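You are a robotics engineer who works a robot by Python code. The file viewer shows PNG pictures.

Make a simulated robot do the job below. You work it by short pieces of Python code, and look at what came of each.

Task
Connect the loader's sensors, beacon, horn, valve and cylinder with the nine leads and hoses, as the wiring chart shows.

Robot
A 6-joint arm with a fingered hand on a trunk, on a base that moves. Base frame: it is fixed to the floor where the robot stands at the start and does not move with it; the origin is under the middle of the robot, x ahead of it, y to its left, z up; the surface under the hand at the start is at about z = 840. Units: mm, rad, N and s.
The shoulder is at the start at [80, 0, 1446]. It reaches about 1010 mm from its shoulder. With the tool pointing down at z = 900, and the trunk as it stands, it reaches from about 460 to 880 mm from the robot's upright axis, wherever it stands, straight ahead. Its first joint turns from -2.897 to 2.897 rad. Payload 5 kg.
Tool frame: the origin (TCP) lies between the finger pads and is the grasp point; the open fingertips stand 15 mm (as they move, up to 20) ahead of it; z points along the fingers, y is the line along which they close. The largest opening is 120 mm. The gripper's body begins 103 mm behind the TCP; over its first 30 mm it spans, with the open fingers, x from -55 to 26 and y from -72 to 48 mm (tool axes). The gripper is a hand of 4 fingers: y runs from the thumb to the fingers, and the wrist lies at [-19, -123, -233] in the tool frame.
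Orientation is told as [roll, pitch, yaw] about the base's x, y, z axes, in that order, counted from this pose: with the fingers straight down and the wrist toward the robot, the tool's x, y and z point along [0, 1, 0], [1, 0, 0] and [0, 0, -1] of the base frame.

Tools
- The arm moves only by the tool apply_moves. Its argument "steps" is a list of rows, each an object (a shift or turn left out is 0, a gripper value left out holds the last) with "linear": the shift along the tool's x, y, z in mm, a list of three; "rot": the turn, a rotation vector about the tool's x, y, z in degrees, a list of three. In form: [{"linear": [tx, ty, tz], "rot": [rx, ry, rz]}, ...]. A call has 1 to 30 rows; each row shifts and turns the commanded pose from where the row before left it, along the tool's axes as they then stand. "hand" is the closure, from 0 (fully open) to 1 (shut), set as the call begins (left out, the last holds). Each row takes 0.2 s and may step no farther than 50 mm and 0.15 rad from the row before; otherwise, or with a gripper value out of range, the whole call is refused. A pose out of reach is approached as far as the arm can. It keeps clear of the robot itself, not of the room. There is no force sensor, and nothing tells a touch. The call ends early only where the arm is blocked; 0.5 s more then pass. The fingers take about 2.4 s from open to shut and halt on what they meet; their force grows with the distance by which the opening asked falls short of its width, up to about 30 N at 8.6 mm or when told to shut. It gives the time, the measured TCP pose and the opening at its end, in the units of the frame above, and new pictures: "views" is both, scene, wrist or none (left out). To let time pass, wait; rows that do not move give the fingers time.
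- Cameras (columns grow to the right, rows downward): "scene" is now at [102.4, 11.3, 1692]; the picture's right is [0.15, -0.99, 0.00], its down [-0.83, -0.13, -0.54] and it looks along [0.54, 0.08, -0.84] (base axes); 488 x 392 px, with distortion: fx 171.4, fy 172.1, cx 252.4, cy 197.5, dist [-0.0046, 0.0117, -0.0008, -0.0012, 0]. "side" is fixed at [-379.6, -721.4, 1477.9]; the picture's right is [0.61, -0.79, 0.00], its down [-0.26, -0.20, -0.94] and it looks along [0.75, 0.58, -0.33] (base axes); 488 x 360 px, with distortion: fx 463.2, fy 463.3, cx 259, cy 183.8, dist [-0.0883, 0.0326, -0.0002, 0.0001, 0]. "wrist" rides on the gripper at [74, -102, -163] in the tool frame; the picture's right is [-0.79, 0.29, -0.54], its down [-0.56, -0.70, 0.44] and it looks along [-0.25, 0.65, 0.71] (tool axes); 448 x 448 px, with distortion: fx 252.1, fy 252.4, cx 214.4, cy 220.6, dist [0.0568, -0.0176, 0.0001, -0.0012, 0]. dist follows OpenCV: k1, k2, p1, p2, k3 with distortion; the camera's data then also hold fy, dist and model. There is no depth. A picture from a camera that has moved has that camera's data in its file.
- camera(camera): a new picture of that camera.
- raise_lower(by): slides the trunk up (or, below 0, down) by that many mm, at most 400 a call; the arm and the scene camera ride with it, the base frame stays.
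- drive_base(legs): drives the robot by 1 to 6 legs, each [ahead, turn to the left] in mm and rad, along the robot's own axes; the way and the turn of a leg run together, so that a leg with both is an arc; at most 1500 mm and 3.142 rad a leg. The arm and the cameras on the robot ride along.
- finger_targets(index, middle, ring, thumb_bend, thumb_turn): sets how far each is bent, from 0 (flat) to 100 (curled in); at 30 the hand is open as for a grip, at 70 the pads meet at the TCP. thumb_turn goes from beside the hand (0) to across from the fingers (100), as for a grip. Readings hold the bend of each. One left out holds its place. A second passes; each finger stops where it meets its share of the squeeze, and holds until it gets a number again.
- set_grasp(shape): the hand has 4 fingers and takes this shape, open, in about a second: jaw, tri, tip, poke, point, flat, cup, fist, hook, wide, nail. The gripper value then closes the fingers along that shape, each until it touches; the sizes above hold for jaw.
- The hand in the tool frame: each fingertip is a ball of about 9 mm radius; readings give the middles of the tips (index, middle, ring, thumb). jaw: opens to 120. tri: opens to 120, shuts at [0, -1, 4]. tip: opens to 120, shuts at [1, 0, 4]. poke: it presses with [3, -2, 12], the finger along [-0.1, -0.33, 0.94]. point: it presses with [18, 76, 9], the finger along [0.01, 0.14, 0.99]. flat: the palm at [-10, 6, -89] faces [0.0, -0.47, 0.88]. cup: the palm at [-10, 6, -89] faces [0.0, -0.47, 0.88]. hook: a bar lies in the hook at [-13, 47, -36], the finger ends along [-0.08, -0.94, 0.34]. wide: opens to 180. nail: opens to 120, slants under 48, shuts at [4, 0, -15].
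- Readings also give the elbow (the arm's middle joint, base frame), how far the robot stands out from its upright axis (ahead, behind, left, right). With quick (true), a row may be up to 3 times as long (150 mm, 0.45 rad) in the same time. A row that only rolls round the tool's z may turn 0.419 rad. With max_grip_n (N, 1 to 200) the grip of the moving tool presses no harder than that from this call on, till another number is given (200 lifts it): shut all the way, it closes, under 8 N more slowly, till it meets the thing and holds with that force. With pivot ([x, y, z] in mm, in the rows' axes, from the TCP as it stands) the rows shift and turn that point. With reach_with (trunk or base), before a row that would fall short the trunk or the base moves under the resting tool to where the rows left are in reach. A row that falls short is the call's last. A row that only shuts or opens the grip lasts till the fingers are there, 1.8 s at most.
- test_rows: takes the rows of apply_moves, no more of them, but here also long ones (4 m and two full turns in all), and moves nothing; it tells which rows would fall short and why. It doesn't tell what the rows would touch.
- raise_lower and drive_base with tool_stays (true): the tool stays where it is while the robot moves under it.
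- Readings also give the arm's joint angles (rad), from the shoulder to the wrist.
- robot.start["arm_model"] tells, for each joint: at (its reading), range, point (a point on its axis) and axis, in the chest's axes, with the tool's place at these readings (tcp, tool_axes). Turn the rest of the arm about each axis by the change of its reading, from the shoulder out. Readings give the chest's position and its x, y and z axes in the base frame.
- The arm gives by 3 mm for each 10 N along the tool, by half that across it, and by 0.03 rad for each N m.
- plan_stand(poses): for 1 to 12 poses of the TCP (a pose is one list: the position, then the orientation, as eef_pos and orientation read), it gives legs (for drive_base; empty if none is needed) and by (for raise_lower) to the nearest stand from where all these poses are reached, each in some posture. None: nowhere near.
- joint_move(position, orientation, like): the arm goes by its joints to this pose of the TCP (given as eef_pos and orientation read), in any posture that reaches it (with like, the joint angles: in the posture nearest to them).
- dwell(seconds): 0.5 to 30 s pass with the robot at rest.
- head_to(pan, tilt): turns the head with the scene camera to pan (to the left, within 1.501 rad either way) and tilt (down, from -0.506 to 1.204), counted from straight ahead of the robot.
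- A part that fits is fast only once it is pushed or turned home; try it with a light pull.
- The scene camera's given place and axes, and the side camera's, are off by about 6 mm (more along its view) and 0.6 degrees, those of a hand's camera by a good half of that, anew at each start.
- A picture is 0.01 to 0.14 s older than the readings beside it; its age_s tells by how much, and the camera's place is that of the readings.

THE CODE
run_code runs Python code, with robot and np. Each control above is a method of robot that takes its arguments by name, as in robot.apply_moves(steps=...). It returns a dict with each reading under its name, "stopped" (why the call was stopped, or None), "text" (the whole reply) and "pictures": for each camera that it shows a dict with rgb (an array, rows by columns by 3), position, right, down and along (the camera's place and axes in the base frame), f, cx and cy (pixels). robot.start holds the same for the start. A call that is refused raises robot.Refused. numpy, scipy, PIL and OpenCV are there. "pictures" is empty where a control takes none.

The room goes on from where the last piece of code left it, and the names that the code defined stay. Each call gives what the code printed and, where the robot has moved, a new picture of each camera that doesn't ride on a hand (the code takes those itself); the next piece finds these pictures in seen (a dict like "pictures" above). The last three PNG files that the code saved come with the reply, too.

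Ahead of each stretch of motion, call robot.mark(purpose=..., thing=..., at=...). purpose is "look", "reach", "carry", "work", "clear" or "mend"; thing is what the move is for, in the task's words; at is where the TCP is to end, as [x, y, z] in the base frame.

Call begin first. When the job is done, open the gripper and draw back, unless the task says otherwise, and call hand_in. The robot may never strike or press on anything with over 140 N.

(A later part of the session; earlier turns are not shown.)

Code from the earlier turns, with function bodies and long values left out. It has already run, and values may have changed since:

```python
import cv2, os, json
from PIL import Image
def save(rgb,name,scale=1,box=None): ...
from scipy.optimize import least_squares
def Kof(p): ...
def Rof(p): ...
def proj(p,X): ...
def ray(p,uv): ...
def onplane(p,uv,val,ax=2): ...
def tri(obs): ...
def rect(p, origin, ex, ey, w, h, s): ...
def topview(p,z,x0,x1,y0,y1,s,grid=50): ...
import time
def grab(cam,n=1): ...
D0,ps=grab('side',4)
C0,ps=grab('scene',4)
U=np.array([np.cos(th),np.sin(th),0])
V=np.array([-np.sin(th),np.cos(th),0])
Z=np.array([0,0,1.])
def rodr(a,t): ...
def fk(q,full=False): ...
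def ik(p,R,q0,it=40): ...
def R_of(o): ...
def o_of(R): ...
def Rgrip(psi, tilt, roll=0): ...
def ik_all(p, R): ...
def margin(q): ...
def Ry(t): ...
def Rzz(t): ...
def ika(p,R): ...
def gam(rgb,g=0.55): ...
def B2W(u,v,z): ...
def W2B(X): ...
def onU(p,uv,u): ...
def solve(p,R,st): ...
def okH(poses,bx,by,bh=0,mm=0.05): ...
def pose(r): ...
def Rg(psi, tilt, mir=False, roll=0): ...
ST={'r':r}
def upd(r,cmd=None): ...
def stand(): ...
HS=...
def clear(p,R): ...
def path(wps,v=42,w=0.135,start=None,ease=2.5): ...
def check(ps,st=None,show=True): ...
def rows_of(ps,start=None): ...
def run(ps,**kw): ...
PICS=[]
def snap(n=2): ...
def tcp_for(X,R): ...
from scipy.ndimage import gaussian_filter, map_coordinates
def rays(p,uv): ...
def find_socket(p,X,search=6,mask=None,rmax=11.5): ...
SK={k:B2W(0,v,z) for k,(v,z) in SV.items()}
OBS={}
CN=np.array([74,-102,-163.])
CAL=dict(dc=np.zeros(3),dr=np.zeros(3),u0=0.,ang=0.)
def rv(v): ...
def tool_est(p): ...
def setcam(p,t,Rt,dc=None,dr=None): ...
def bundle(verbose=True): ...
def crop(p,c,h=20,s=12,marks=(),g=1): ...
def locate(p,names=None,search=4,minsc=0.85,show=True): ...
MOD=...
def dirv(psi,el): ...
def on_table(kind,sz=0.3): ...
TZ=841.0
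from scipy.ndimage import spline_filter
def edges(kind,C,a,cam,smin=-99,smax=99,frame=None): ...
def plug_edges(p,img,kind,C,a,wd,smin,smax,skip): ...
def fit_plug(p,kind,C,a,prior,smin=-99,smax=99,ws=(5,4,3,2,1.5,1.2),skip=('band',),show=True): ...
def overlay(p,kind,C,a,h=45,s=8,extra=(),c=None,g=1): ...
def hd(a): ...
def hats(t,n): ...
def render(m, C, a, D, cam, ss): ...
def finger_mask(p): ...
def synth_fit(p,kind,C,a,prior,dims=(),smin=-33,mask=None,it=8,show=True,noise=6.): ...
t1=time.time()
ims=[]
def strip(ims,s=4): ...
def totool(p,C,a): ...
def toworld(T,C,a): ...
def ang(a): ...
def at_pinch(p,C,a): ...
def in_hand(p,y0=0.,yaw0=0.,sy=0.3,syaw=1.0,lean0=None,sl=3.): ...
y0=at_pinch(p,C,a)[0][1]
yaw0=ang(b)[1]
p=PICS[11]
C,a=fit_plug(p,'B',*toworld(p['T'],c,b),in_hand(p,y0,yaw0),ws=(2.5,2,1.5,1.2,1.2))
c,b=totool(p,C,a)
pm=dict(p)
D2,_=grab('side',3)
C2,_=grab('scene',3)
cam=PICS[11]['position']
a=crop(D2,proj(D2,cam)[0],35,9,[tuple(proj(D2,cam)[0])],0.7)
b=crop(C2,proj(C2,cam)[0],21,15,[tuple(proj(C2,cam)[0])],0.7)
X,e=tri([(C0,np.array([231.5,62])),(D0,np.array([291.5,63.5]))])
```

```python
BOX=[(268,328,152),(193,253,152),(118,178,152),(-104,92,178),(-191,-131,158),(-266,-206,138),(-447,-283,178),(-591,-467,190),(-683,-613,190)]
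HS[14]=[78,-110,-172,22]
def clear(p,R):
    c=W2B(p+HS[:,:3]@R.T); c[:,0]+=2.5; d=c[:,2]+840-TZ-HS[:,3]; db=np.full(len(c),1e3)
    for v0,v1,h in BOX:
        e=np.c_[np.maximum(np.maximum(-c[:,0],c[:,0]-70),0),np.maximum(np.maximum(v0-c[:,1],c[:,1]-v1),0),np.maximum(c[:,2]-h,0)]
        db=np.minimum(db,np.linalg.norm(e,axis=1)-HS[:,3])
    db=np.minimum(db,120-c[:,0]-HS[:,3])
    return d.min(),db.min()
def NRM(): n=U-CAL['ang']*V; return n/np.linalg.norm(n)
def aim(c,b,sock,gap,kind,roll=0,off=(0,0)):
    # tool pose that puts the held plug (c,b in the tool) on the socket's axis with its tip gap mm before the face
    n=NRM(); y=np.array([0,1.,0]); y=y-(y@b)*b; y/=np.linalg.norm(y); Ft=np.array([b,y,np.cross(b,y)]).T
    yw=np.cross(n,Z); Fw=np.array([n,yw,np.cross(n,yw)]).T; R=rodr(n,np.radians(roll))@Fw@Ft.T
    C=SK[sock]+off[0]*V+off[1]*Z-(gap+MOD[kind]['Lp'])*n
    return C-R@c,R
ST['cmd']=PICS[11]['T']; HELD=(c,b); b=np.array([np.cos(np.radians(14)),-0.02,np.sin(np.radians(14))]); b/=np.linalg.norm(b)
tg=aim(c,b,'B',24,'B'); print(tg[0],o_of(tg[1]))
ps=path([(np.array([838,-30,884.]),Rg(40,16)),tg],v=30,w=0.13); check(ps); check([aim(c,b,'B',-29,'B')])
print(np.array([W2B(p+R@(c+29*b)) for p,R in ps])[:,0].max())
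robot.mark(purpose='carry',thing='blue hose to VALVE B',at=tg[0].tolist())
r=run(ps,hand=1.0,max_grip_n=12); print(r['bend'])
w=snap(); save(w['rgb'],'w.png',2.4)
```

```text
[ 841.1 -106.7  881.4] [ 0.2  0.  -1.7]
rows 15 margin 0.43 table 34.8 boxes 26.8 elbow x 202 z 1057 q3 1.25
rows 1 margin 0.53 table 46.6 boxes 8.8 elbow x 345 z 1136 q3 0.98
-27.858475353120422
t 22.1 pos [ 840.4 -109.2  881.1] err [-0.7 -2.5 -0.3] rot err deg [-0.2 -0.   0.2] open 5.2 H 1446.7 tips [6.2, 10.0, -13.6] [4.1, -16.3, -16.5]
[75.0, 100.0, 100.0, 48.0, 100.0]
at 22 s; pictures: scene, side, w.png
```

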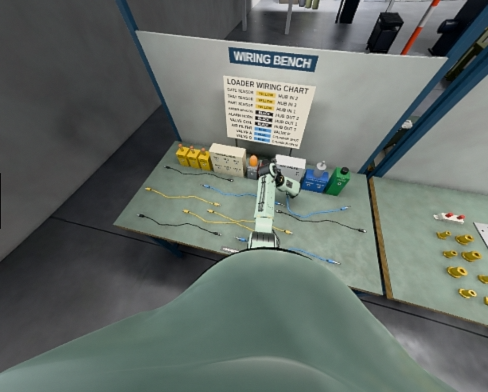

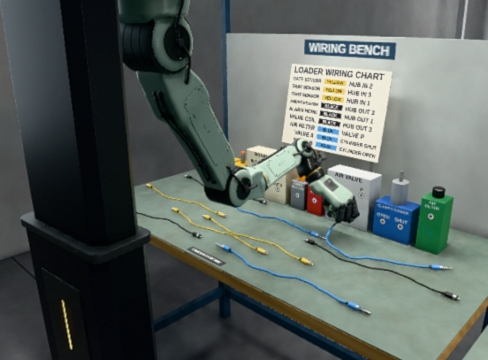

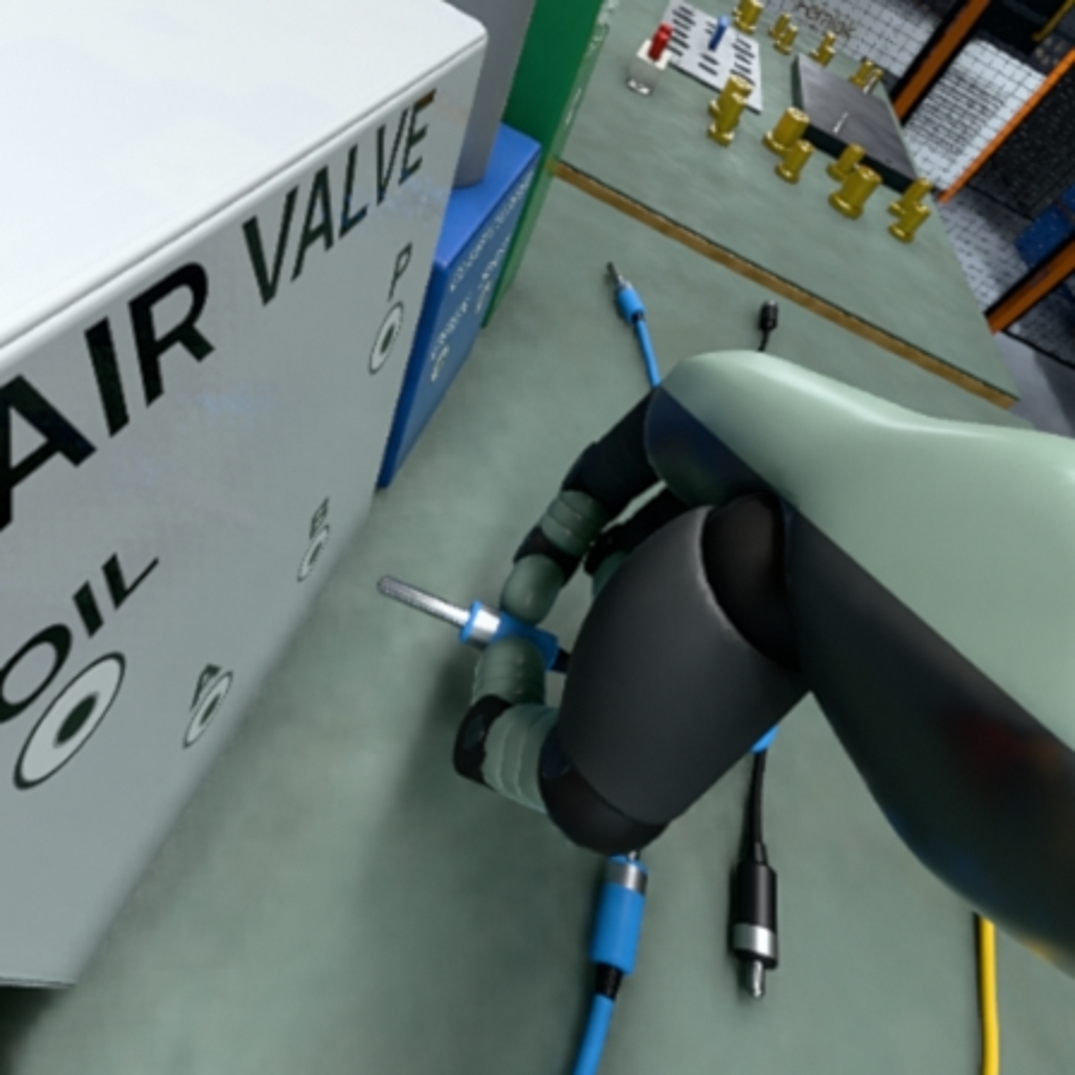

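```python
locate(w,['COIL','A','B','P'],search=5,minsc=0.6); bundle(True)
w['mask']=finger_mask(w)
C,a=fit_plug(w,'B',*toworld(w['T'],c+[1.5,-0.7,1],b),in_hand(w,0,-1.5,syaw=2,lean0=14,sl=5),ws=(3,2,1.5,1.2,1.2)); c,b=totool(w,C,a)
print(w['T'][0],hd(a),'tool',c,ang(b),at_pinch(w,C,a),'tip-socket',W2B(C+29.2*a)-W2B(SK['B']))
im=overlay(w,'B',C,a,60,9,[tuple(proj(w,SK['B'])[0]),tuple(proj(w,C+53*a)[0])],c=(180,250))
b2=np.hstack([rect(w,SK[k]+16*V+16*Z,-V,-Z,32,32,8) for k in ('COIL','A','B','P')])
Image.fromarray(np.vstack([im[200:850,:1024],b2])).save('a.png')
```

```text
12 {'A': (np.float64(0.74), [5.9, -2.1]), 'B': (np.float64(0.69), [4.3, -0.8]), 'P': (np.float64(0.77), [4.8, -0.4])}
dc [-1.1 -1.9 -2.1] +- [0.8 0.8 1.1] dr mrad [-3.1  1.2 -5.3] +- [2.  1.3 2.8] u0 -3.1+-1.2 ang 0.31 deg rms px 0.03
bad {}
{'GATE': [298.1, 54.8], 'TRAY': [223.1, 54.8], 'PART': [148.2, 54.8], 'OUT1': [53.4, 54.8], 'OUT2': [-6.6, 54.8], 'OUT3': [-66.4, 54.8], 'IN1': [53.3, 119.6], 'IN2': [-6.7, 119.7], 'IN3': [-66.4, 119.7], 'BEACON': [-161.4, 54.8], 'HORN': [-236.4, 54.8], 'COIL': [-314.5, 119.7], 'A': [-340.5, 54.7], 'B': [-392.7, 54.5], 'P': [-418.5, 119.7], 'OPEN': [-500.5, 55.0], 'SHUT': [-560.7, 55.0], 'FILTER': [-650.2, 115.6]}
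{}
[[-0.1 -0.7  0.3  0.2 -0.1 -0.8]
 [ 0.3  0.2  0.1 -0.2 -0.2 -0.4]
 [ 0.1 -0.4  0.6  0.1  0.   0.6]
 [-0.1  0.  -0.2 -0.1 -0.1  0.1]
 [-0.1  0.1 -0.2 -0.4  0.  -0.1]
 [ 0.   0.1 -0.3 -0.4  0.1 -0. ]
 [-0.7 -0.  -0.1  0.2  0.2 -0. ]
 [ 0.1  0.3  0.3  0.3  0.   0.3]
 [ 0.1  0.2  0.3  0.2 -0.1  0.2]
 [ 0.   0.  -0.6 -0.   0.2 -0.3]
 [ 0.4  0.4 -0.2 -0.1 -0.3  0.1]]
  bias b0 -0.30(7) b1 -0.05(10) body-1 0.00(9) pin+1 0.20(20) pin-1 0.60(17) rear 0.45(2) tip -0.10(5) rms 0.39
[ 840.5 -108.9  881.4] [-4.   1.2] tool [19.9 -4.  -7.3] [12.8 -2.4] (array([-1. , -0.2,  4.2]), np.float64(-16.082863041024606)) tip-socket [-21.7  -0.3  -0.7]
at 22 s; pictures: a.png
```

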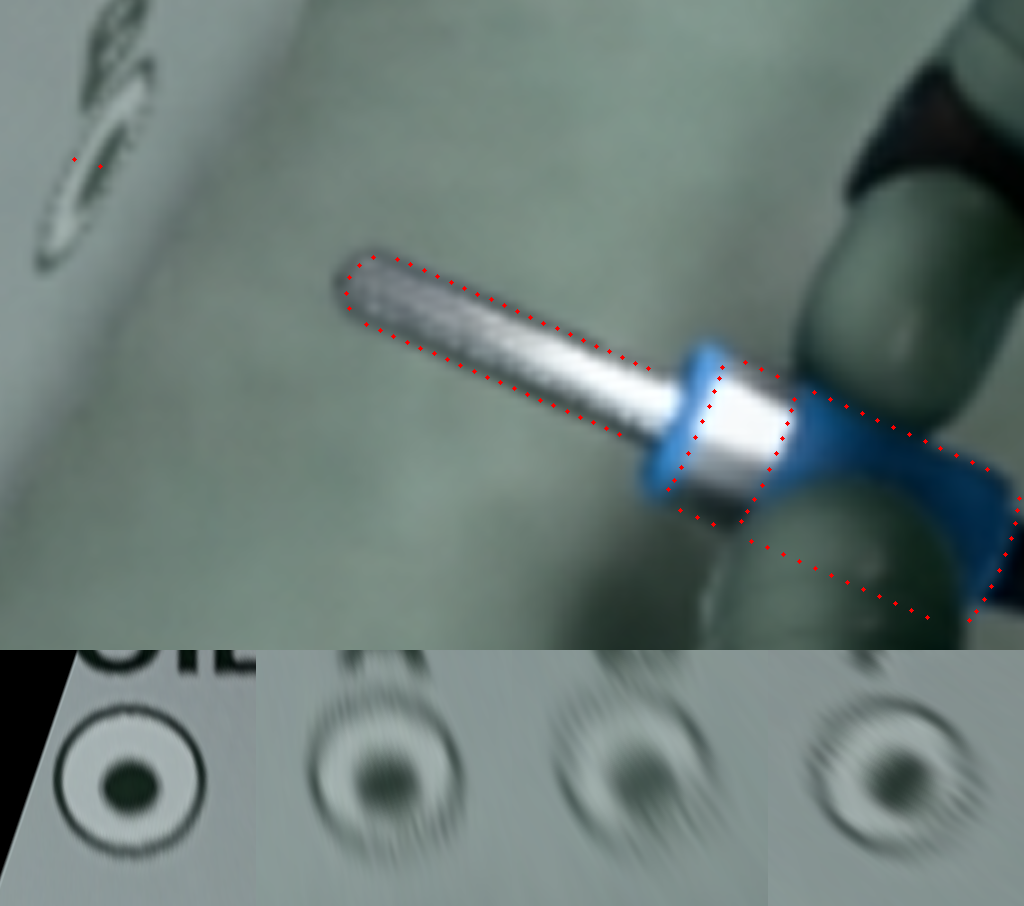

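```python
locate(w,['COIL'],search=3,minsc=0.6); bundle(False); TZ=SK['OUT1'][2]-52; print(TZ)
p=PICS[10]; C,a=fit_plug(p,'B',np.array([839,59.4,TZ+6.5]),dirv(np.radians(88),0),lambda C,a:np.r_[(C[2]-TZ-6.5)/0.1,a[2]/0.003],ws=(3,2,1.5,1.2,1.2)); print(ang(totool(p,C,a)[1]),at_pinch(p,C,a))
C,a=fit_plug(w,'B',*toworld(w['T'],c,b),in_hand(w,0,-1.5,syaw=2,lean0=14,sl=5),ws=(3,2,1.5,1.2,1.2)); c,b=totool(w,C,a)
print(w['T'][0],hd(a),'tool',c,ang(b),at_pinch(w,C,a),'tip-socket',W2B(C+29.2*a)-W2B(SK['B']))
ST['cmd']=w['T']
ps=path([aim(c,b,'B',7,'B'),aim(c,b,'B',-4,'B')],v=7); check(ps)
robot.mark(purpose='work',thing='blue hose into VALVE B',at=aim(c,b,'B',-29,'B')[0].tolist())
r=run(ps)
w=snap(); t,Rt=tool_est(w); setcam(w,t,Rt)
Image.fromarray(overlay(w,'B',*toworld(w['T'],c,b),60,9,[tuple(proj(w,SK['B'])[0])],c=(180,250))[150:850]).save('a.png')
```

```text
12 {'COIL': (np.float64(0.69), [0.6, 0.1])}
dc [-1.1 -1.7 -1.9] +- [0.7 0.7 1.1] dr mrad [-3.6  1.3 -5.2] +- [1.8 1.1 2.7] u0 -3.2+-1.1 ang 0.30 deg rms px 0.03
bad {}
842.68077398013
  bias b0 -0.10(9) b1 0.00(10) body-1 0.00(12) pin-1 0.00(20) tip 0.30(5) rms 0.27
[18.2 -0.1] (array([-0.8, -1.4,  2.5]), np.float64(-17.366302316500253))
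  bias b0 -0.40(7) b1 -0.05(10) body-1 -0.20(9) pin+1 0.20(20) pin-1 0.60(17) rear 0.70(3) tip 0.90(5) rms 0.43
[ 840.6 -109.1  881.2] [-2.8  3. ] tool [20.4 -4.4 -8. ] [11.1 -3.5] (array([-0.8, -0.2,  3.9]), np.float64(-16.397599007022578)) tip-socket [-21.4   0.7   1. ]
rows 6 margin 0.40 table 45.1 boxes 26.4 elbow x 295 z 1099 q3 1.06
t 23.6 pos [ 867.8 -109.3  881.4] err [ 2.7  0.4 -1.2] rot err deg [-0.1  0.  -0.1] open 5.2 H 1446.7 tips [6.2, 10.0, -13.6] [4.1, -16.3, -16.5]
at 24 s; pictures: scene, side, a.png
```

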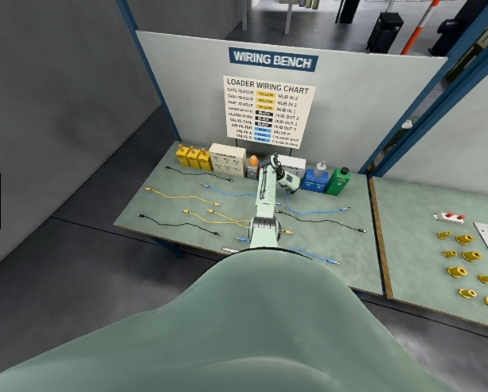

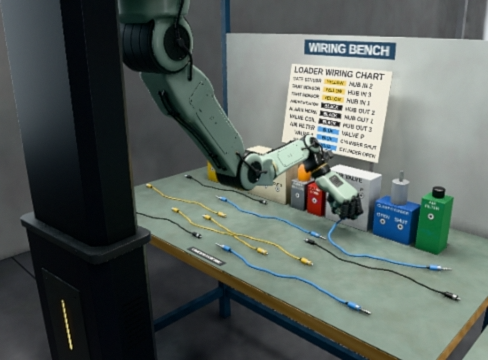

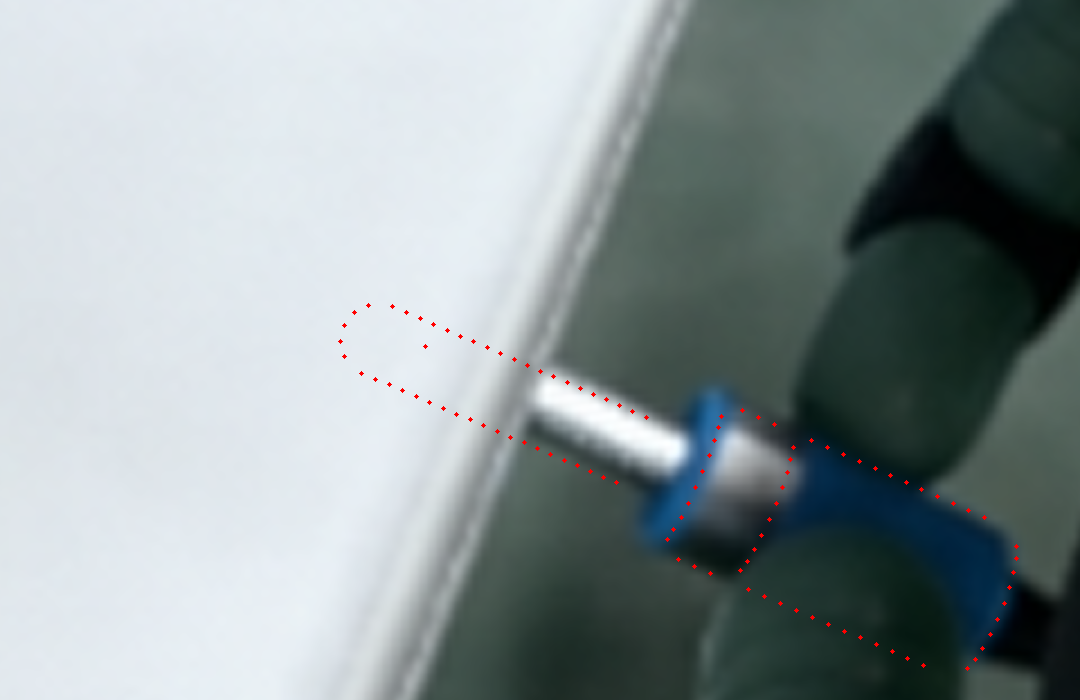

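```python
print(w['T'][0],W2B(toworld(w['T'],c+29.2*b,b)[0])-W2B(SK['B']))
p0,Ra=ST['cmd']; n=NRM()
ps=path([(p0+26*n,Ra)],v=5); check(ps)
r=run(ps)
def quick_pic(c,b,kind,sock=None):
    w=snap(); t,Rt=tool_est(w); setcam(w,t,Rt)
    if sock: print(' face-socket by pose',W2B(toworld(w['T'],c,b)[0])-W2B(SK[sock]))
    return w,overlay(w,kind,*toworld(w['T'],c,b),45,7,c=(200,258),g=0.7)
w,im=quick_pic(c,b,'B','B'); Image.fromarray(im).save('a.png')
```

```text
[ 867.8 -109.5  881.3] [ 6.6  0.4 -1.4]
rows 8 margin 0.43 table 46.2 boxes 9.3 elbow x 334 z 1126 q3 0.90
t 25.7 pos [ 888.8 -110.3  884.7] err [-2.2  1.9  2.1] rot err deg [-0.1  0.  -0.1] open 5.4 H 1445.9 tips [6.2, 10.0, -13.6] [2.8, -15.3, -17.0]
 face-socket by pose [-1.8  1.3  1.2]
at 26 s; pictures: scene, side, a.png
```

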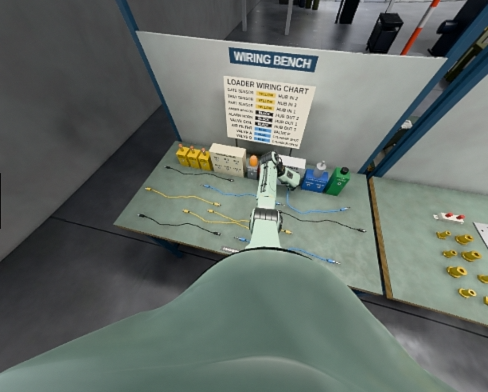

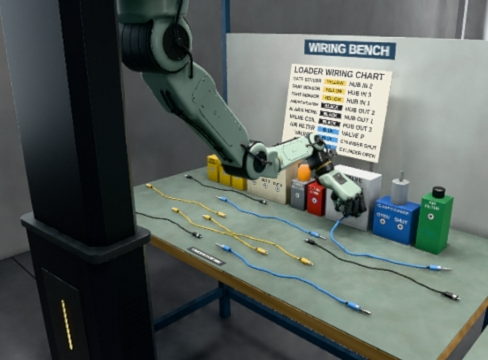

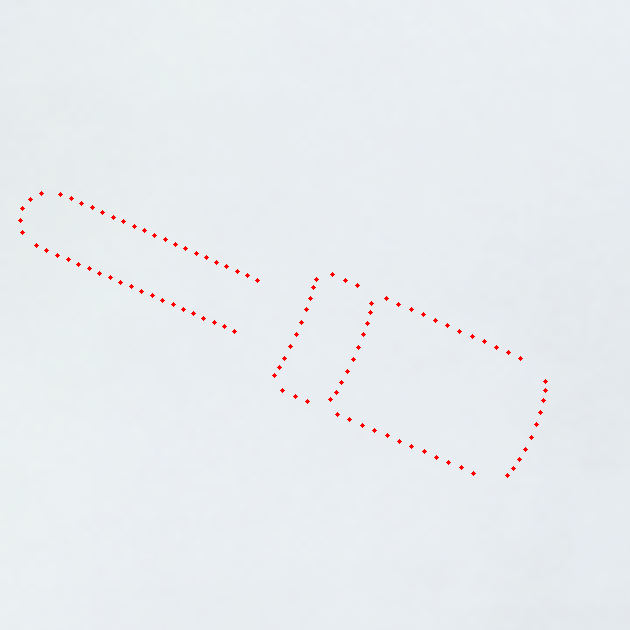

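```python
print(r['text'])
D2,_=grab('side',3)
a=cv2.resize(w['rgb'],(700,700),interpolation=cv2.INTER_CUBIC); b2=crop(D2,proj(D2,SK['B'])[0]+[-5,-5],35,10,[tuple(proj(D2,SK['B'])[0])],0.7)
Image.fromarray(np.hstack([a,b2])).save('a.png')
for i in (12,13,14):
    p=PICS[i]; print(i,W2B(p['tcp']),W2B(p['raw'][0]-p['Rt']@CN))
```

```text
t: 25.7
eef_pos: [888.8, -110.3, 884.7]
orientation: [0.193, -0.002, -1.73]
opening: 5.4
shape: nail
bend: [75.0, 100.0, 100.0, 48.0, 100.0]
fingertips: [[6.2, 10.0, -13.6], [-11.1, -2.2, -68.9], [-33.3, -4.6, -77.8], [2.8, -15.3, -17.0]]
joint angles: [-0.037, 0.656, 0.0, 0.913, -0.672, -1.539, 1.845]
elbow: [508.3, 9.6, 1146.8]
joints allow a turn about the tool's z of: [0.349, -3.142]
trunk travel left (down, up): [-725.0, 115.0]
robot x, y, heading: [151.3, 3.2, -0.007]
stands out: [815.0, 296.0, 338.0, 338.0]
chest position: [147.0, -1.0, 1445.9]
chest axes: [[1.0, -0.0021, 0.0013], [0.0021, 1.0, -0.0001], [-0.0013, 0.0001, 1.0]]
head pan, tilt: [0.152, 0.995]
12 [ -73.9 -397.5   41.1] [ -74.4 -397.8   42. ]
13 [ -46.6 -395.1   41.4] [ -46.5 -395.4   41.1]
14 [ -25.6 -394.2   44.7] [ -26.  -395.    42.9]
at 26 s; pictures: a.png
```

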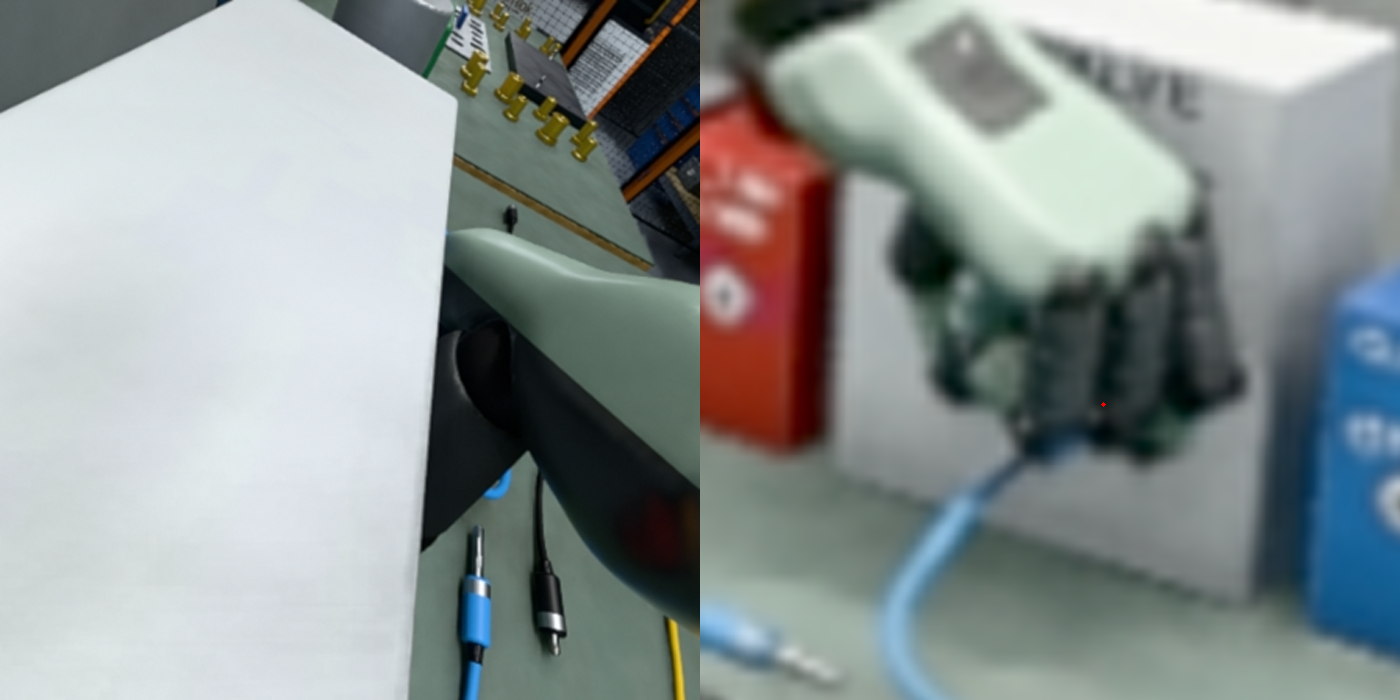

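```python
p0,Ra=ST['cmd']
robot.mark(purpose='work',thing='light pull on the hose in VALVE B',at=(p0-10*n).tolist())
r=run([(p0-2*n,Ra),(p0-3.5*n,Ra)]+[(p0-k*n,Ra) for k in (4,6,8,10)],hand=1.0,max_grip_n=3); print(r['chest axes'])
D3,_=grab('side',3); cc=proj(D2,SK['B'])[0]+[-8,3]
w,im=quick_pic(c,b,'B','B')
a=crop(D2,cc,15,14,[],0.7); b2=crop(D3,cc,15,14,[],0.7)
Image.fromarray(np.hstack([a,b2,cv2.resize(im,(420,420))])).save('a.png')
```

```text
t 27.2 pos [ 885.1 -111.   885. ] err [4.  0.2 2.4] rot err deg [-0.  -0.  -0.1] open 6.0 H 1445.3 tips [5.0, 10.9, -14.3] [4.1, -16.4, -16.7]
[[1.0, -0.0021, -0.0003], [0.0021, 1.0, 0.0001], [0.0003, -0.0002, 1.0]]
 face-socket by pose [-6.   1.3  1.1]
at 27 s; pictures: scene, side, a.png
```

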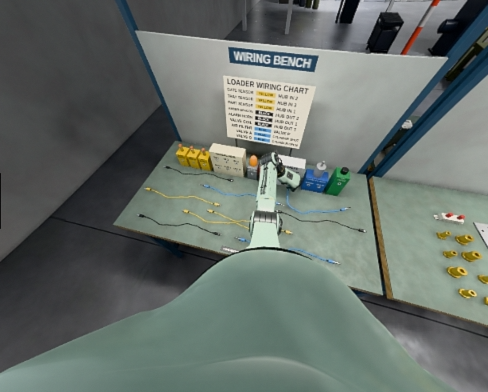

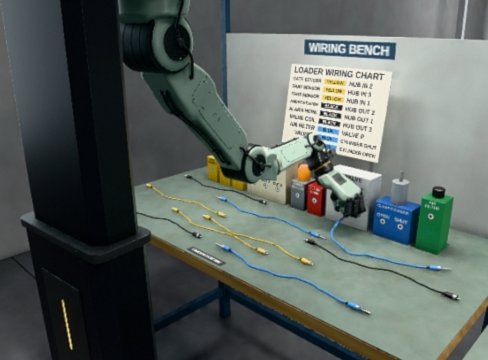

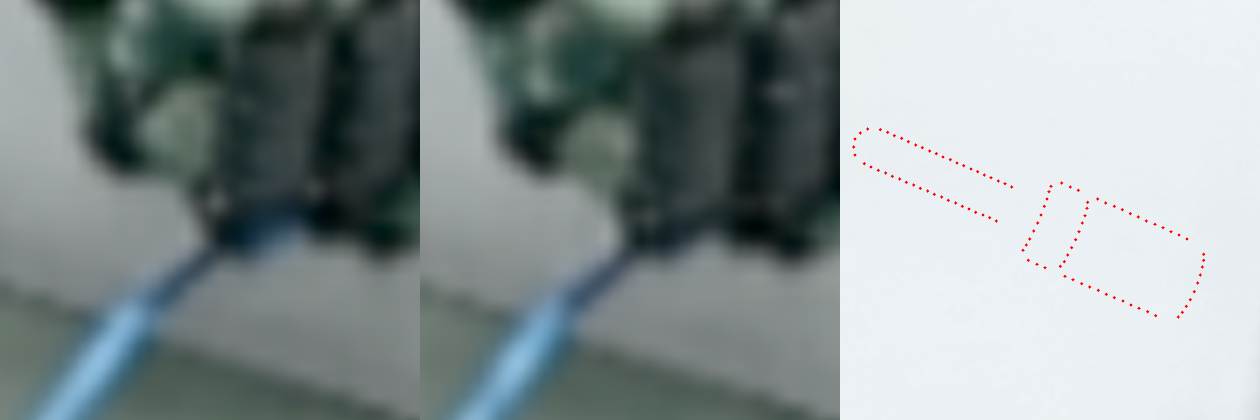

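```python
p0,Ra=ST['cmd']
robot.mark(purpose='clear',thing='blue hose in VALVE B',at=(p0-40*n+35*Z).tolist())
ps=[(p0,Ra)]*2+path([(p0-6*n+16*Z,Ra),(p0-40*n+35*Z,Ra)],v=18); check(ps)
r=run(ps,hand=0.79,max_grip_n=5); print(r['chest axes'])
w=snap(); locate(w,['COIL','A','P'],search=4,minsc=0.55); bundle(False)
C,a=fit_plug(w,'B',SK['B']-1*n,n,lambda C,a:np.r_[(W2B(C)-W2B(SK['B']))[2]/0.2,(a-n)/0.02],smax=0,ws=(3,2,1.5,1.2)); print(W2B(C)-W2B(SK['B']),hd(a))
Image.fromarray(np.hstack([cv2.resize(w['rgb'],(720,720),interpolation=cv2.INTER_CUBIC),overlay(w,'B',SK['B'],n,30,12,g=0.7)])).save('a.png')
```

```text
rows 8 margin 0.30 table 46.2 boxes 19.3 elbow x 308 z 1106 q3 0.98
t 30.1 pos [ 843.3 -107.3  918.2] err [2.  0.1 0.6] rot err deg [-0.1 -0.  -0.1] open 26.4 H 1445.3 tips [4.8, 21.9, -15.5] [2.5, -24.1, -17.1]
[[1.0, -0.0021, 0.0], [0.0021, 1.0, 0.0], [0.0, 0.0, 1.0]]
16 {'COIL': (np.float64(0.61), [1.2, -2.7]), 'A': (np.float64(0.66), [0.9, -1.2]), 'P': (np.float64(0.73), [0.5, -1.2])}
dc [-1.3 -1.8 -2.1] +- [0.7 0.6 1. ] dr mrad [-3.5  0.8 -5.4] +- [1.8 1.  2.7] u0 -3.1+-1.1 ang 0.34 deg rms px 0.03
bad {}
  bias b0 0.00(10) body+1 0.20(8) body-1 0.20(8) rms 0.18
[-1.7  0.2  0. ] [-5.6 -0.1]
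at 30 s; pictures: scene, side, a.png
```

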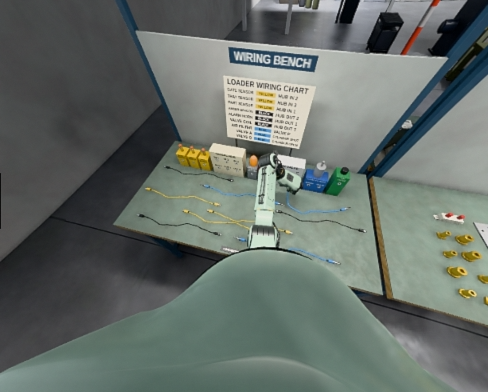

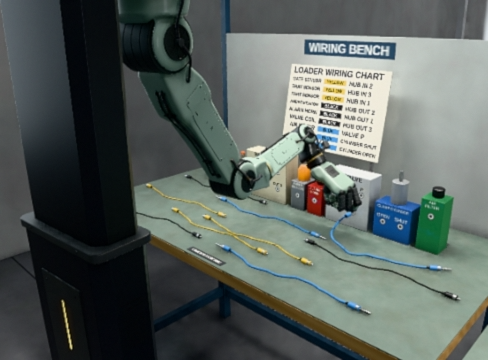

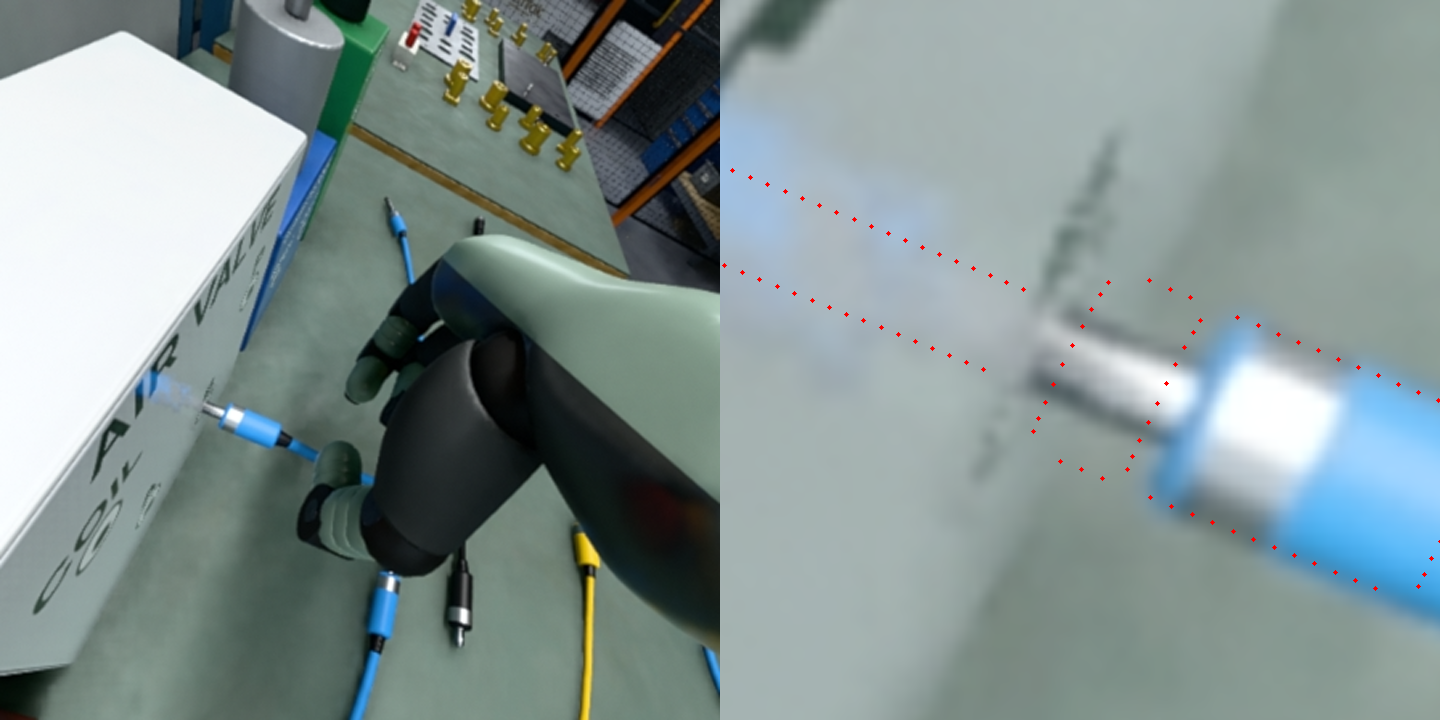

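```python
C,a=fit_plug(w,'B',SK['B']-10*n,n,lambda C,a:np.r_[(W2B(C)-W2B(SK['B']))[2]/0.2,(a-n)/0.05],smax=8,ws=(3,2,1.5,1.2)); print(W2B(C)-W2B(SK['B']),hd(a))
D4,_=grab('side',3); cc=proj(D2,SK['B'])[0]+[-12,14]
ims=[crop(d,cc,24,9,[],0.8) for d in (D2,D3,D4)]
def diff(a,b): return np.clip(128+2*(a.astype(int)-b),0,255).astype(np.uint8)
Image.fromarray(np.vstack([np.hstack(ims),np.hstack([diff(ims[1],ims[0]),diff(ims[2],ims[1]),diff(ims[2],ims[0])])])).save('a.png')
print(proj(D2,SK['B']-10*n)-proj(D2,SK['B']))
```

```text
bias b0 -0.10(10) b1 -0.15(10) body+1 0.15(12) body-1 0.20(12) pin+1 0.25(4) pin-1 0.75(4) rear 0.15(10) rms 0.30
[-10.8   0.4   0. ] [-5.6 -0.5]
[[-1.7  0.9]]
at 30 s; pictures: a.png
```

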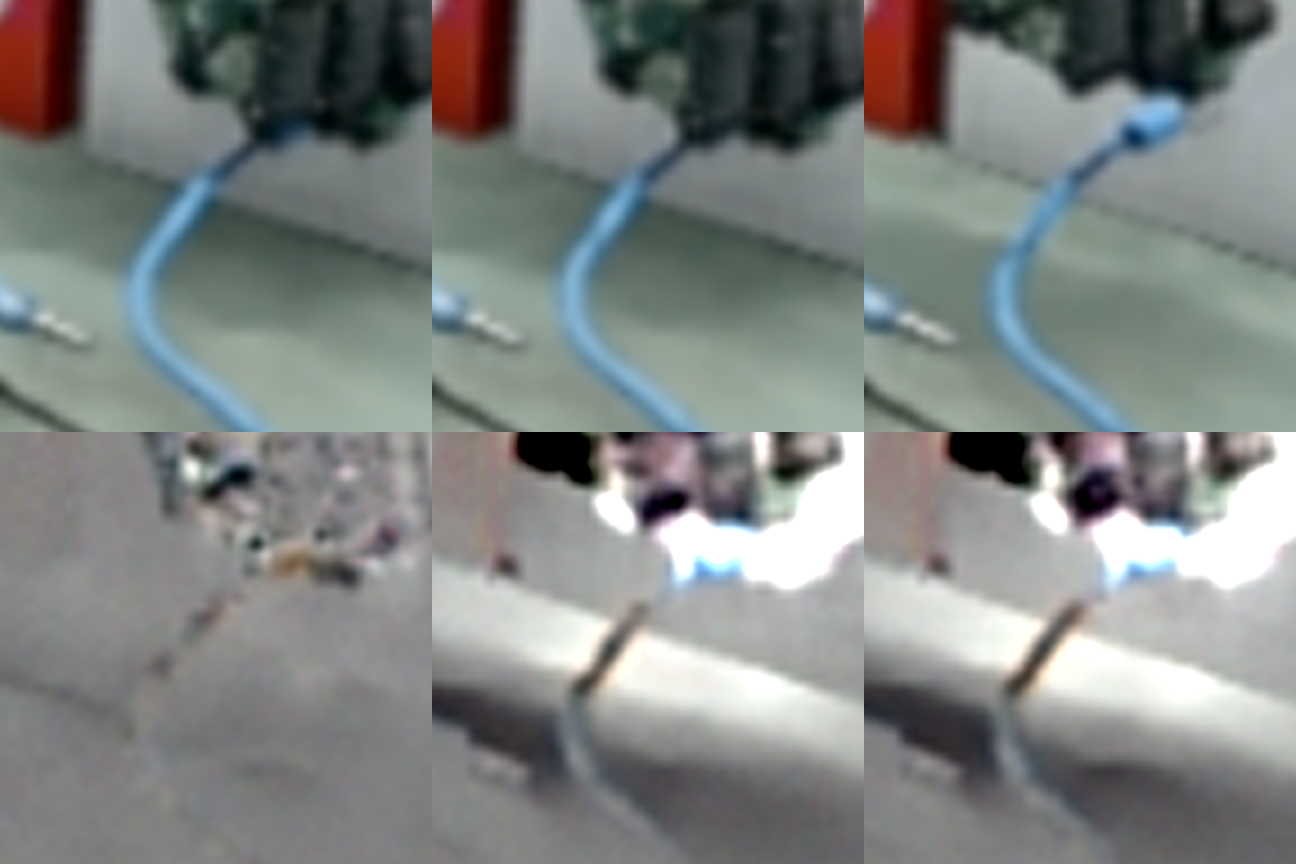

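```python
ST['cmd']=w['T']; PIN=np.array([3.6,-1.2,-15.5])
Rn=Rg(-5.5,26); G=SK['B']-(10.8+21)*n
ps=path([(tcp_for(G+14*Z-2*n,Rn),Rn),(tcp_for(G,Rn),Rn)],v=16); check(ps)
robot.mark(purpose='work',thing='press the hose home in VALVE B',at=(ps[-1][0]+10*n).tolist())
r=run(ps)
r=run([ST['cmd']],hand=1.0,max_grip_n=28)
def seat_gap(sock,kind,names,guess):
    w=snap(); locate(w,names,search=3,minsc=0.55,show=False); quickloc(w); w['mask']=finger_mask(w); n=NRM()
    C,a=fit_plug(w,kind,SK[sock]-guess*n,n,lambda C,a:np.r_[(W2B(C)-W2B(SK[sock]))[2]/0.2,(a-n)/0.05],smax=max(guess-2,0),ws=(3,2,1.5,1.2),show=False)
    print(' face-socket',W2B(C)-W2B(SK[sock]),hd(a),'pinch',at_pinch(w,C,a),'chest',ST['r']['chest axes'][0][2]); return w,overlay(w,kind,C,a,36,9,g=0.7)
def quickloc(p):
    t,Rt=tool_est(p); ks=[k for i,k in OBS if i==p['id']]
    def res(d):
        setcam(p,t+d[:3],rv(d[3:]*1e-3)@Rt)
        return np.r_[((proj(p,[SK[k] for k in ks])-[OBS[(p['id'],k)] for k in ks])/0.15).ravel() if ks else [],d[:3]/0.8,d[3:]/1.5]
    d=least_squares(res,np.zeros(6),loss='soft_l1',f_scale=2).x; e=res(d); p['d']=d; print(' loc',ks,d,'res px %.2f'%(np.abs(e[:-6]).max()*0.15 if ks else 0))
w,i1=seat_gap('B','B',['COIL','A','P'],10.8)
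p0,Ra=ST['cmd']
r=run([(p0+k*n,Ra) for k in (2,4.5,7,9,10)])
w,i2=seat_gap('B','B',['COIL','A','P'],10)
Image.fromarray(np.hstack([i1,i2])).save('a.png')
```

```text
rows 6 margin 0.33 table 42.1 boxes 25.3 elbow x 281 z 1090 q3 1.23
t 31.6 pos [ 880.  -107.   878.6] err [-0.7  2.3 -0.4] rot err deg [0.5 0.2 0.3] open 26.4 H 1445.3 tips [4.8, 21.9, -15.5] [2.5, -24.1, -17.1]
t 33.3 pos [ 879.9 -109.   878.1] err [-0.8  0.3 -0.9] rot err deg [0.4 0.4 0. ] open 8.2 H 1445.3 tips [7.3, 11.8, -14.7] [2.3, -13.9, -17.9]
 loc ['COIL', 'A', 'P'] [ 0.2  0.2 -0.1  0.3 -0.5  0.8] res px 0.08
 face-socket [-10.9  -0.3   0. ] [-4.4  0.1] pinch (array([ 0. ,  0.7, -0.1]), np.float64(-21.422327265352507)) chest 0.0
t 34.7 pos [ 884.7 -110.1  877.4] err [-6.   0.2 -1.6] rot err deg [-0.   0.2 -0.4] open 8.2 H 1445.4 tips [5.3, 12.2, -15.0] [2.3, -13.9, -17.3]
 loc ['COIL', 'A', 'P'] [-0.7 -0.5 -0.  -0.4  0.1  1.1] res px 0.06
 face-socket [-224.1   -0.6    0. ] [-5.5 -0. ] pinch (array([ 0.4,  1.1, -0.7]), np.float64(195.659068508536)) chest 0.0013
at 35 s; pictures: scene, side, a.png
```

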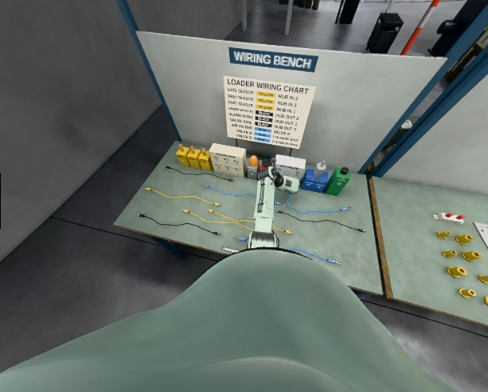

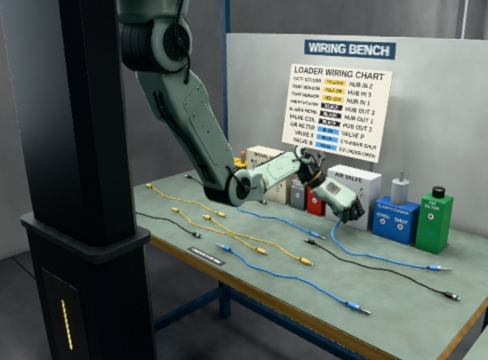

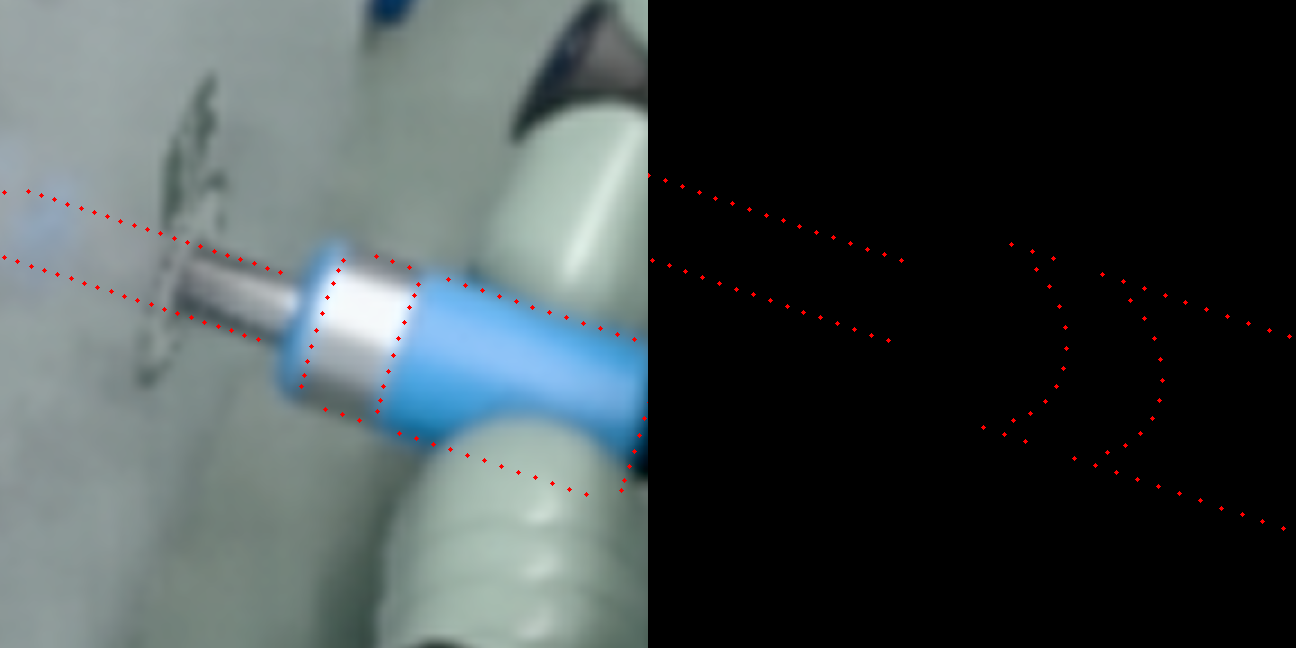

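```python
p1,p2=PICS[-2],PICS[-1]
print(W2B(p1['T'][0]),W2B(p2['T'][0]))
Image.fromarray(np.hstack([overlay(p,'B',SK['B']-10.9*n,n,36,9,g=0.7) for p in (p1,p2)])).save('a.png')
```

```text
[ -35.1 -393.9   37.7] [ -30.2 -394.5   37.6]
at 35 s; pictures: a.png
```

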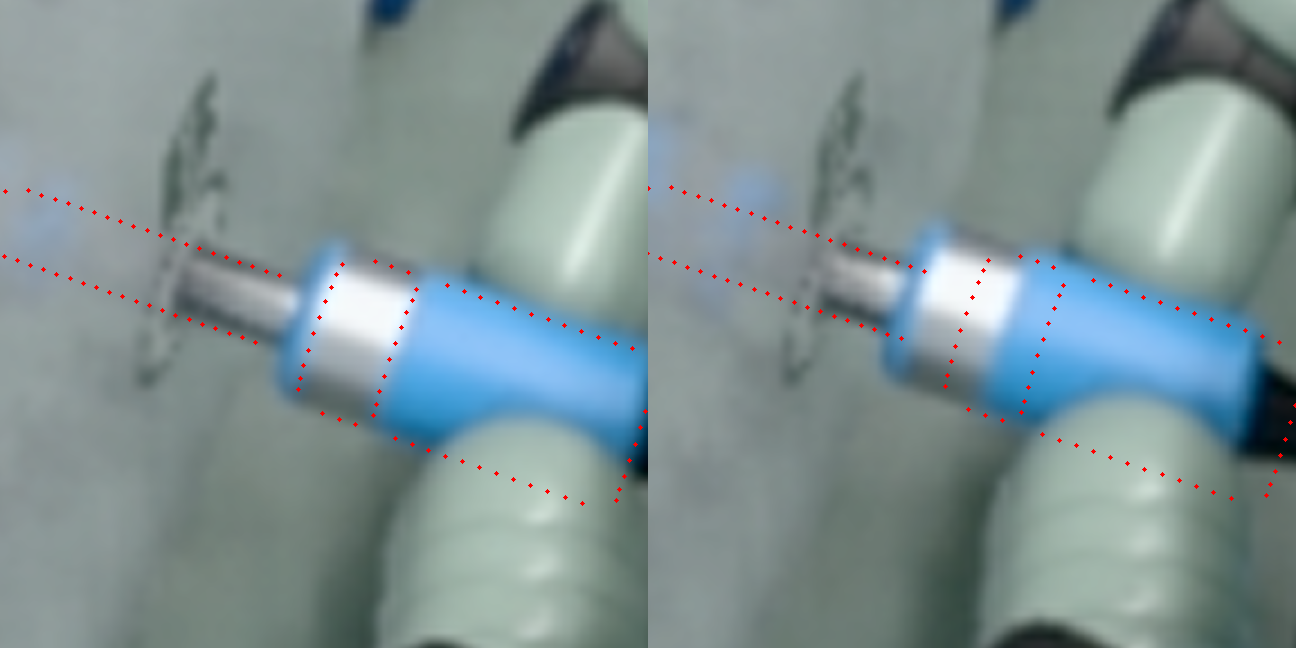

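```python
def seat_gap(sock,kind,names,guess,span=9):
    w=snap(); locate(w,names,search=3,minsc=0.55,show=False); quickloc(w); w['mask']=finger_mask(w); n=NRM()
    img=[spline_filter(w['rgb'][...,c].astype(float),3) for c in range(3)]; best=[]
    for g in np.arange(max(-2,guess-span),guess+span,0.5):
        E,nn,wt_,tag,e=plug_edges(w,img,kind,SK[sock]-g*n,n,0.8,-99,0,('band','pin','body','tip')); best.append((wt_.sum(),g))
    g=max(best)[1]
    C,a=fit_plug(w,kind,SK[sock]-g*n,n,lambda C,a:np.r_[(W2B(C)-W2B(SK[sock]))[2]/0.2,(a-n)/0.03,((C-SK[sock])@n+g)/2],smax=0,ws=(1.5,1.2,1.2),show=False)
    print(' face-socket',W2B(C)-W2B(SK[sock]),hd(a),'pinch',at_pinch(w,C,a),'chest',ST['r']['chest axes'][0][2]); return w,overlay(w,kind,C,a,36,9,g=0.7)
p0,Ra=ST['cmd']
r=run([(p0+k*n,Ra) for k in (2,4.5,7,9,10)])
w,i2=seat_gap('B','B',['COIL','A','P'],2)
Image.fromarray(i2).save('a.png')
```

```text
t 36.0 pos [ 893.1 -110.1  877.2] err [-7.5  1.1 -1.8] rot err deg [-0.1  0.1 -0.4] open 8.6 H 1445.6 tips [5.3, 12.2, -15.0] [2.3, -13.9, -17.3]
 loc ['COIL', 'A', 'P'] [-0.5 -0.7 -0.6  0.7 -1.   0.2] res px 0.09
 face-socket [-0.3 -0.5  0. ] [-5.  -0.1] pinch (array([ 0.6, -0.2, -1.3]), np.float64(-20.20536663978612)) chest 0.0022
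at 36 s; pictures: scene, side, a.png
```

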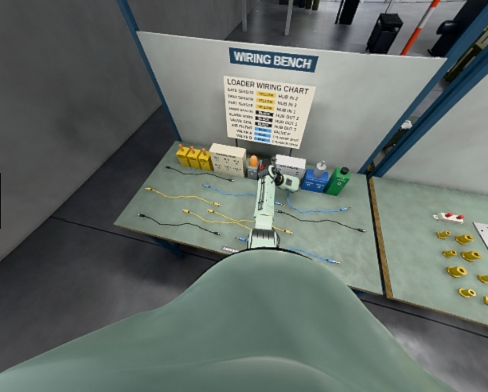

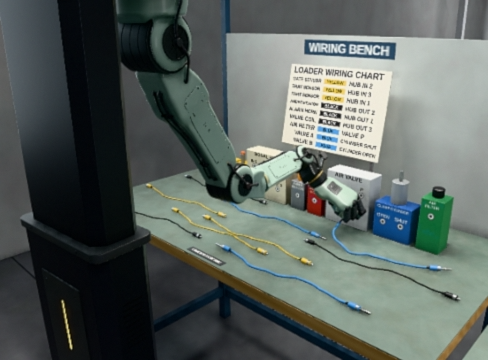

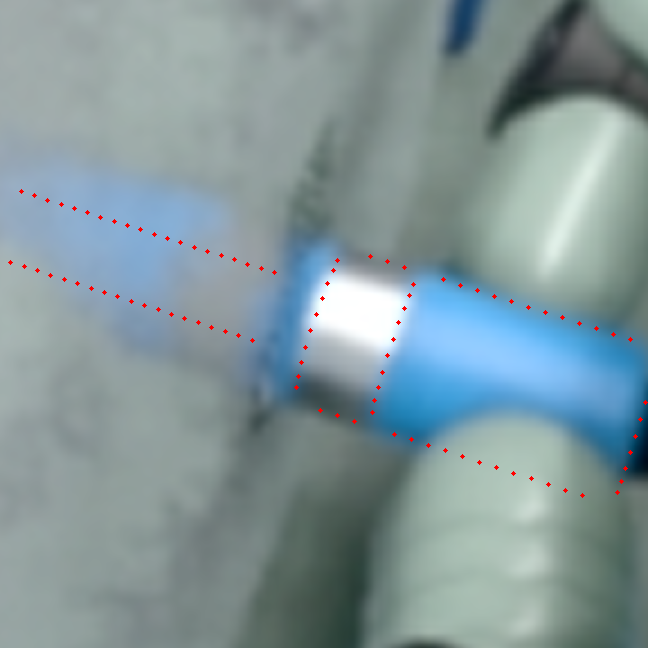

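```python
p0,Ra=ST['cmd']
robot.mark(purpose='work',thing='light pull on the hose in VALVE B',at=(p0-12*n).tolist())
r=run([(p0-k*n,Ra) for k in (4,7,8,9,11,13)],hand=1.0,max_grip_n=4)
w,i2=seat_gap('B','B',['COIL','A','P'],2)
p=PICS[16]
im=topview(p,TZ+6.5,640,920,-540,-260,2.4,20)
C=onplane(p,np.array([393.,213])*448/720,TZ+6.5); print(C)
C,a=fit_plug(p,'B',C,dirv(np.radians(-80),0),on_table('B'),ws=(3,2,1.5,1.2)); print(C,hd(a))
Image.fromarray(np.hstack([i2,im[:648]])).save('a.png')
```

```text
t 37.7 pos [ 890.7 -109.5  879.6] err [3.  0.5 0.6] rot err deg [-0.   0.1 -0.1] open 7.8 H 1445.7 tips [4.9, 12.8, -13.8] [3.2, -16.2, -15.6]
 loc ['COIL', 'A', 'P'] [-0.2 -0.4 -0.5  0.6 -0.3  2.2] res px 0.10
 face-socket [-0.2  0.1  0. ] [-5.6  0.1] pinch (array([ 0.3,  0.6, -0.5]), np.float64(-22.069613478741346)) chest -0.0004
[ 800.4 -438.4  849.2]
  bias b0 0.35(10) body+1 -0.20(12) body-1 0.00(12) pin+1 -0.80(14) pin-1 -0.30(20) rear 0.40(9) tip -0.30(5) rms 0.56
[ 800.6 -433.1  849.4] [-60.7   0.2]
at 38 s; pictures: scene, side, a.png
```

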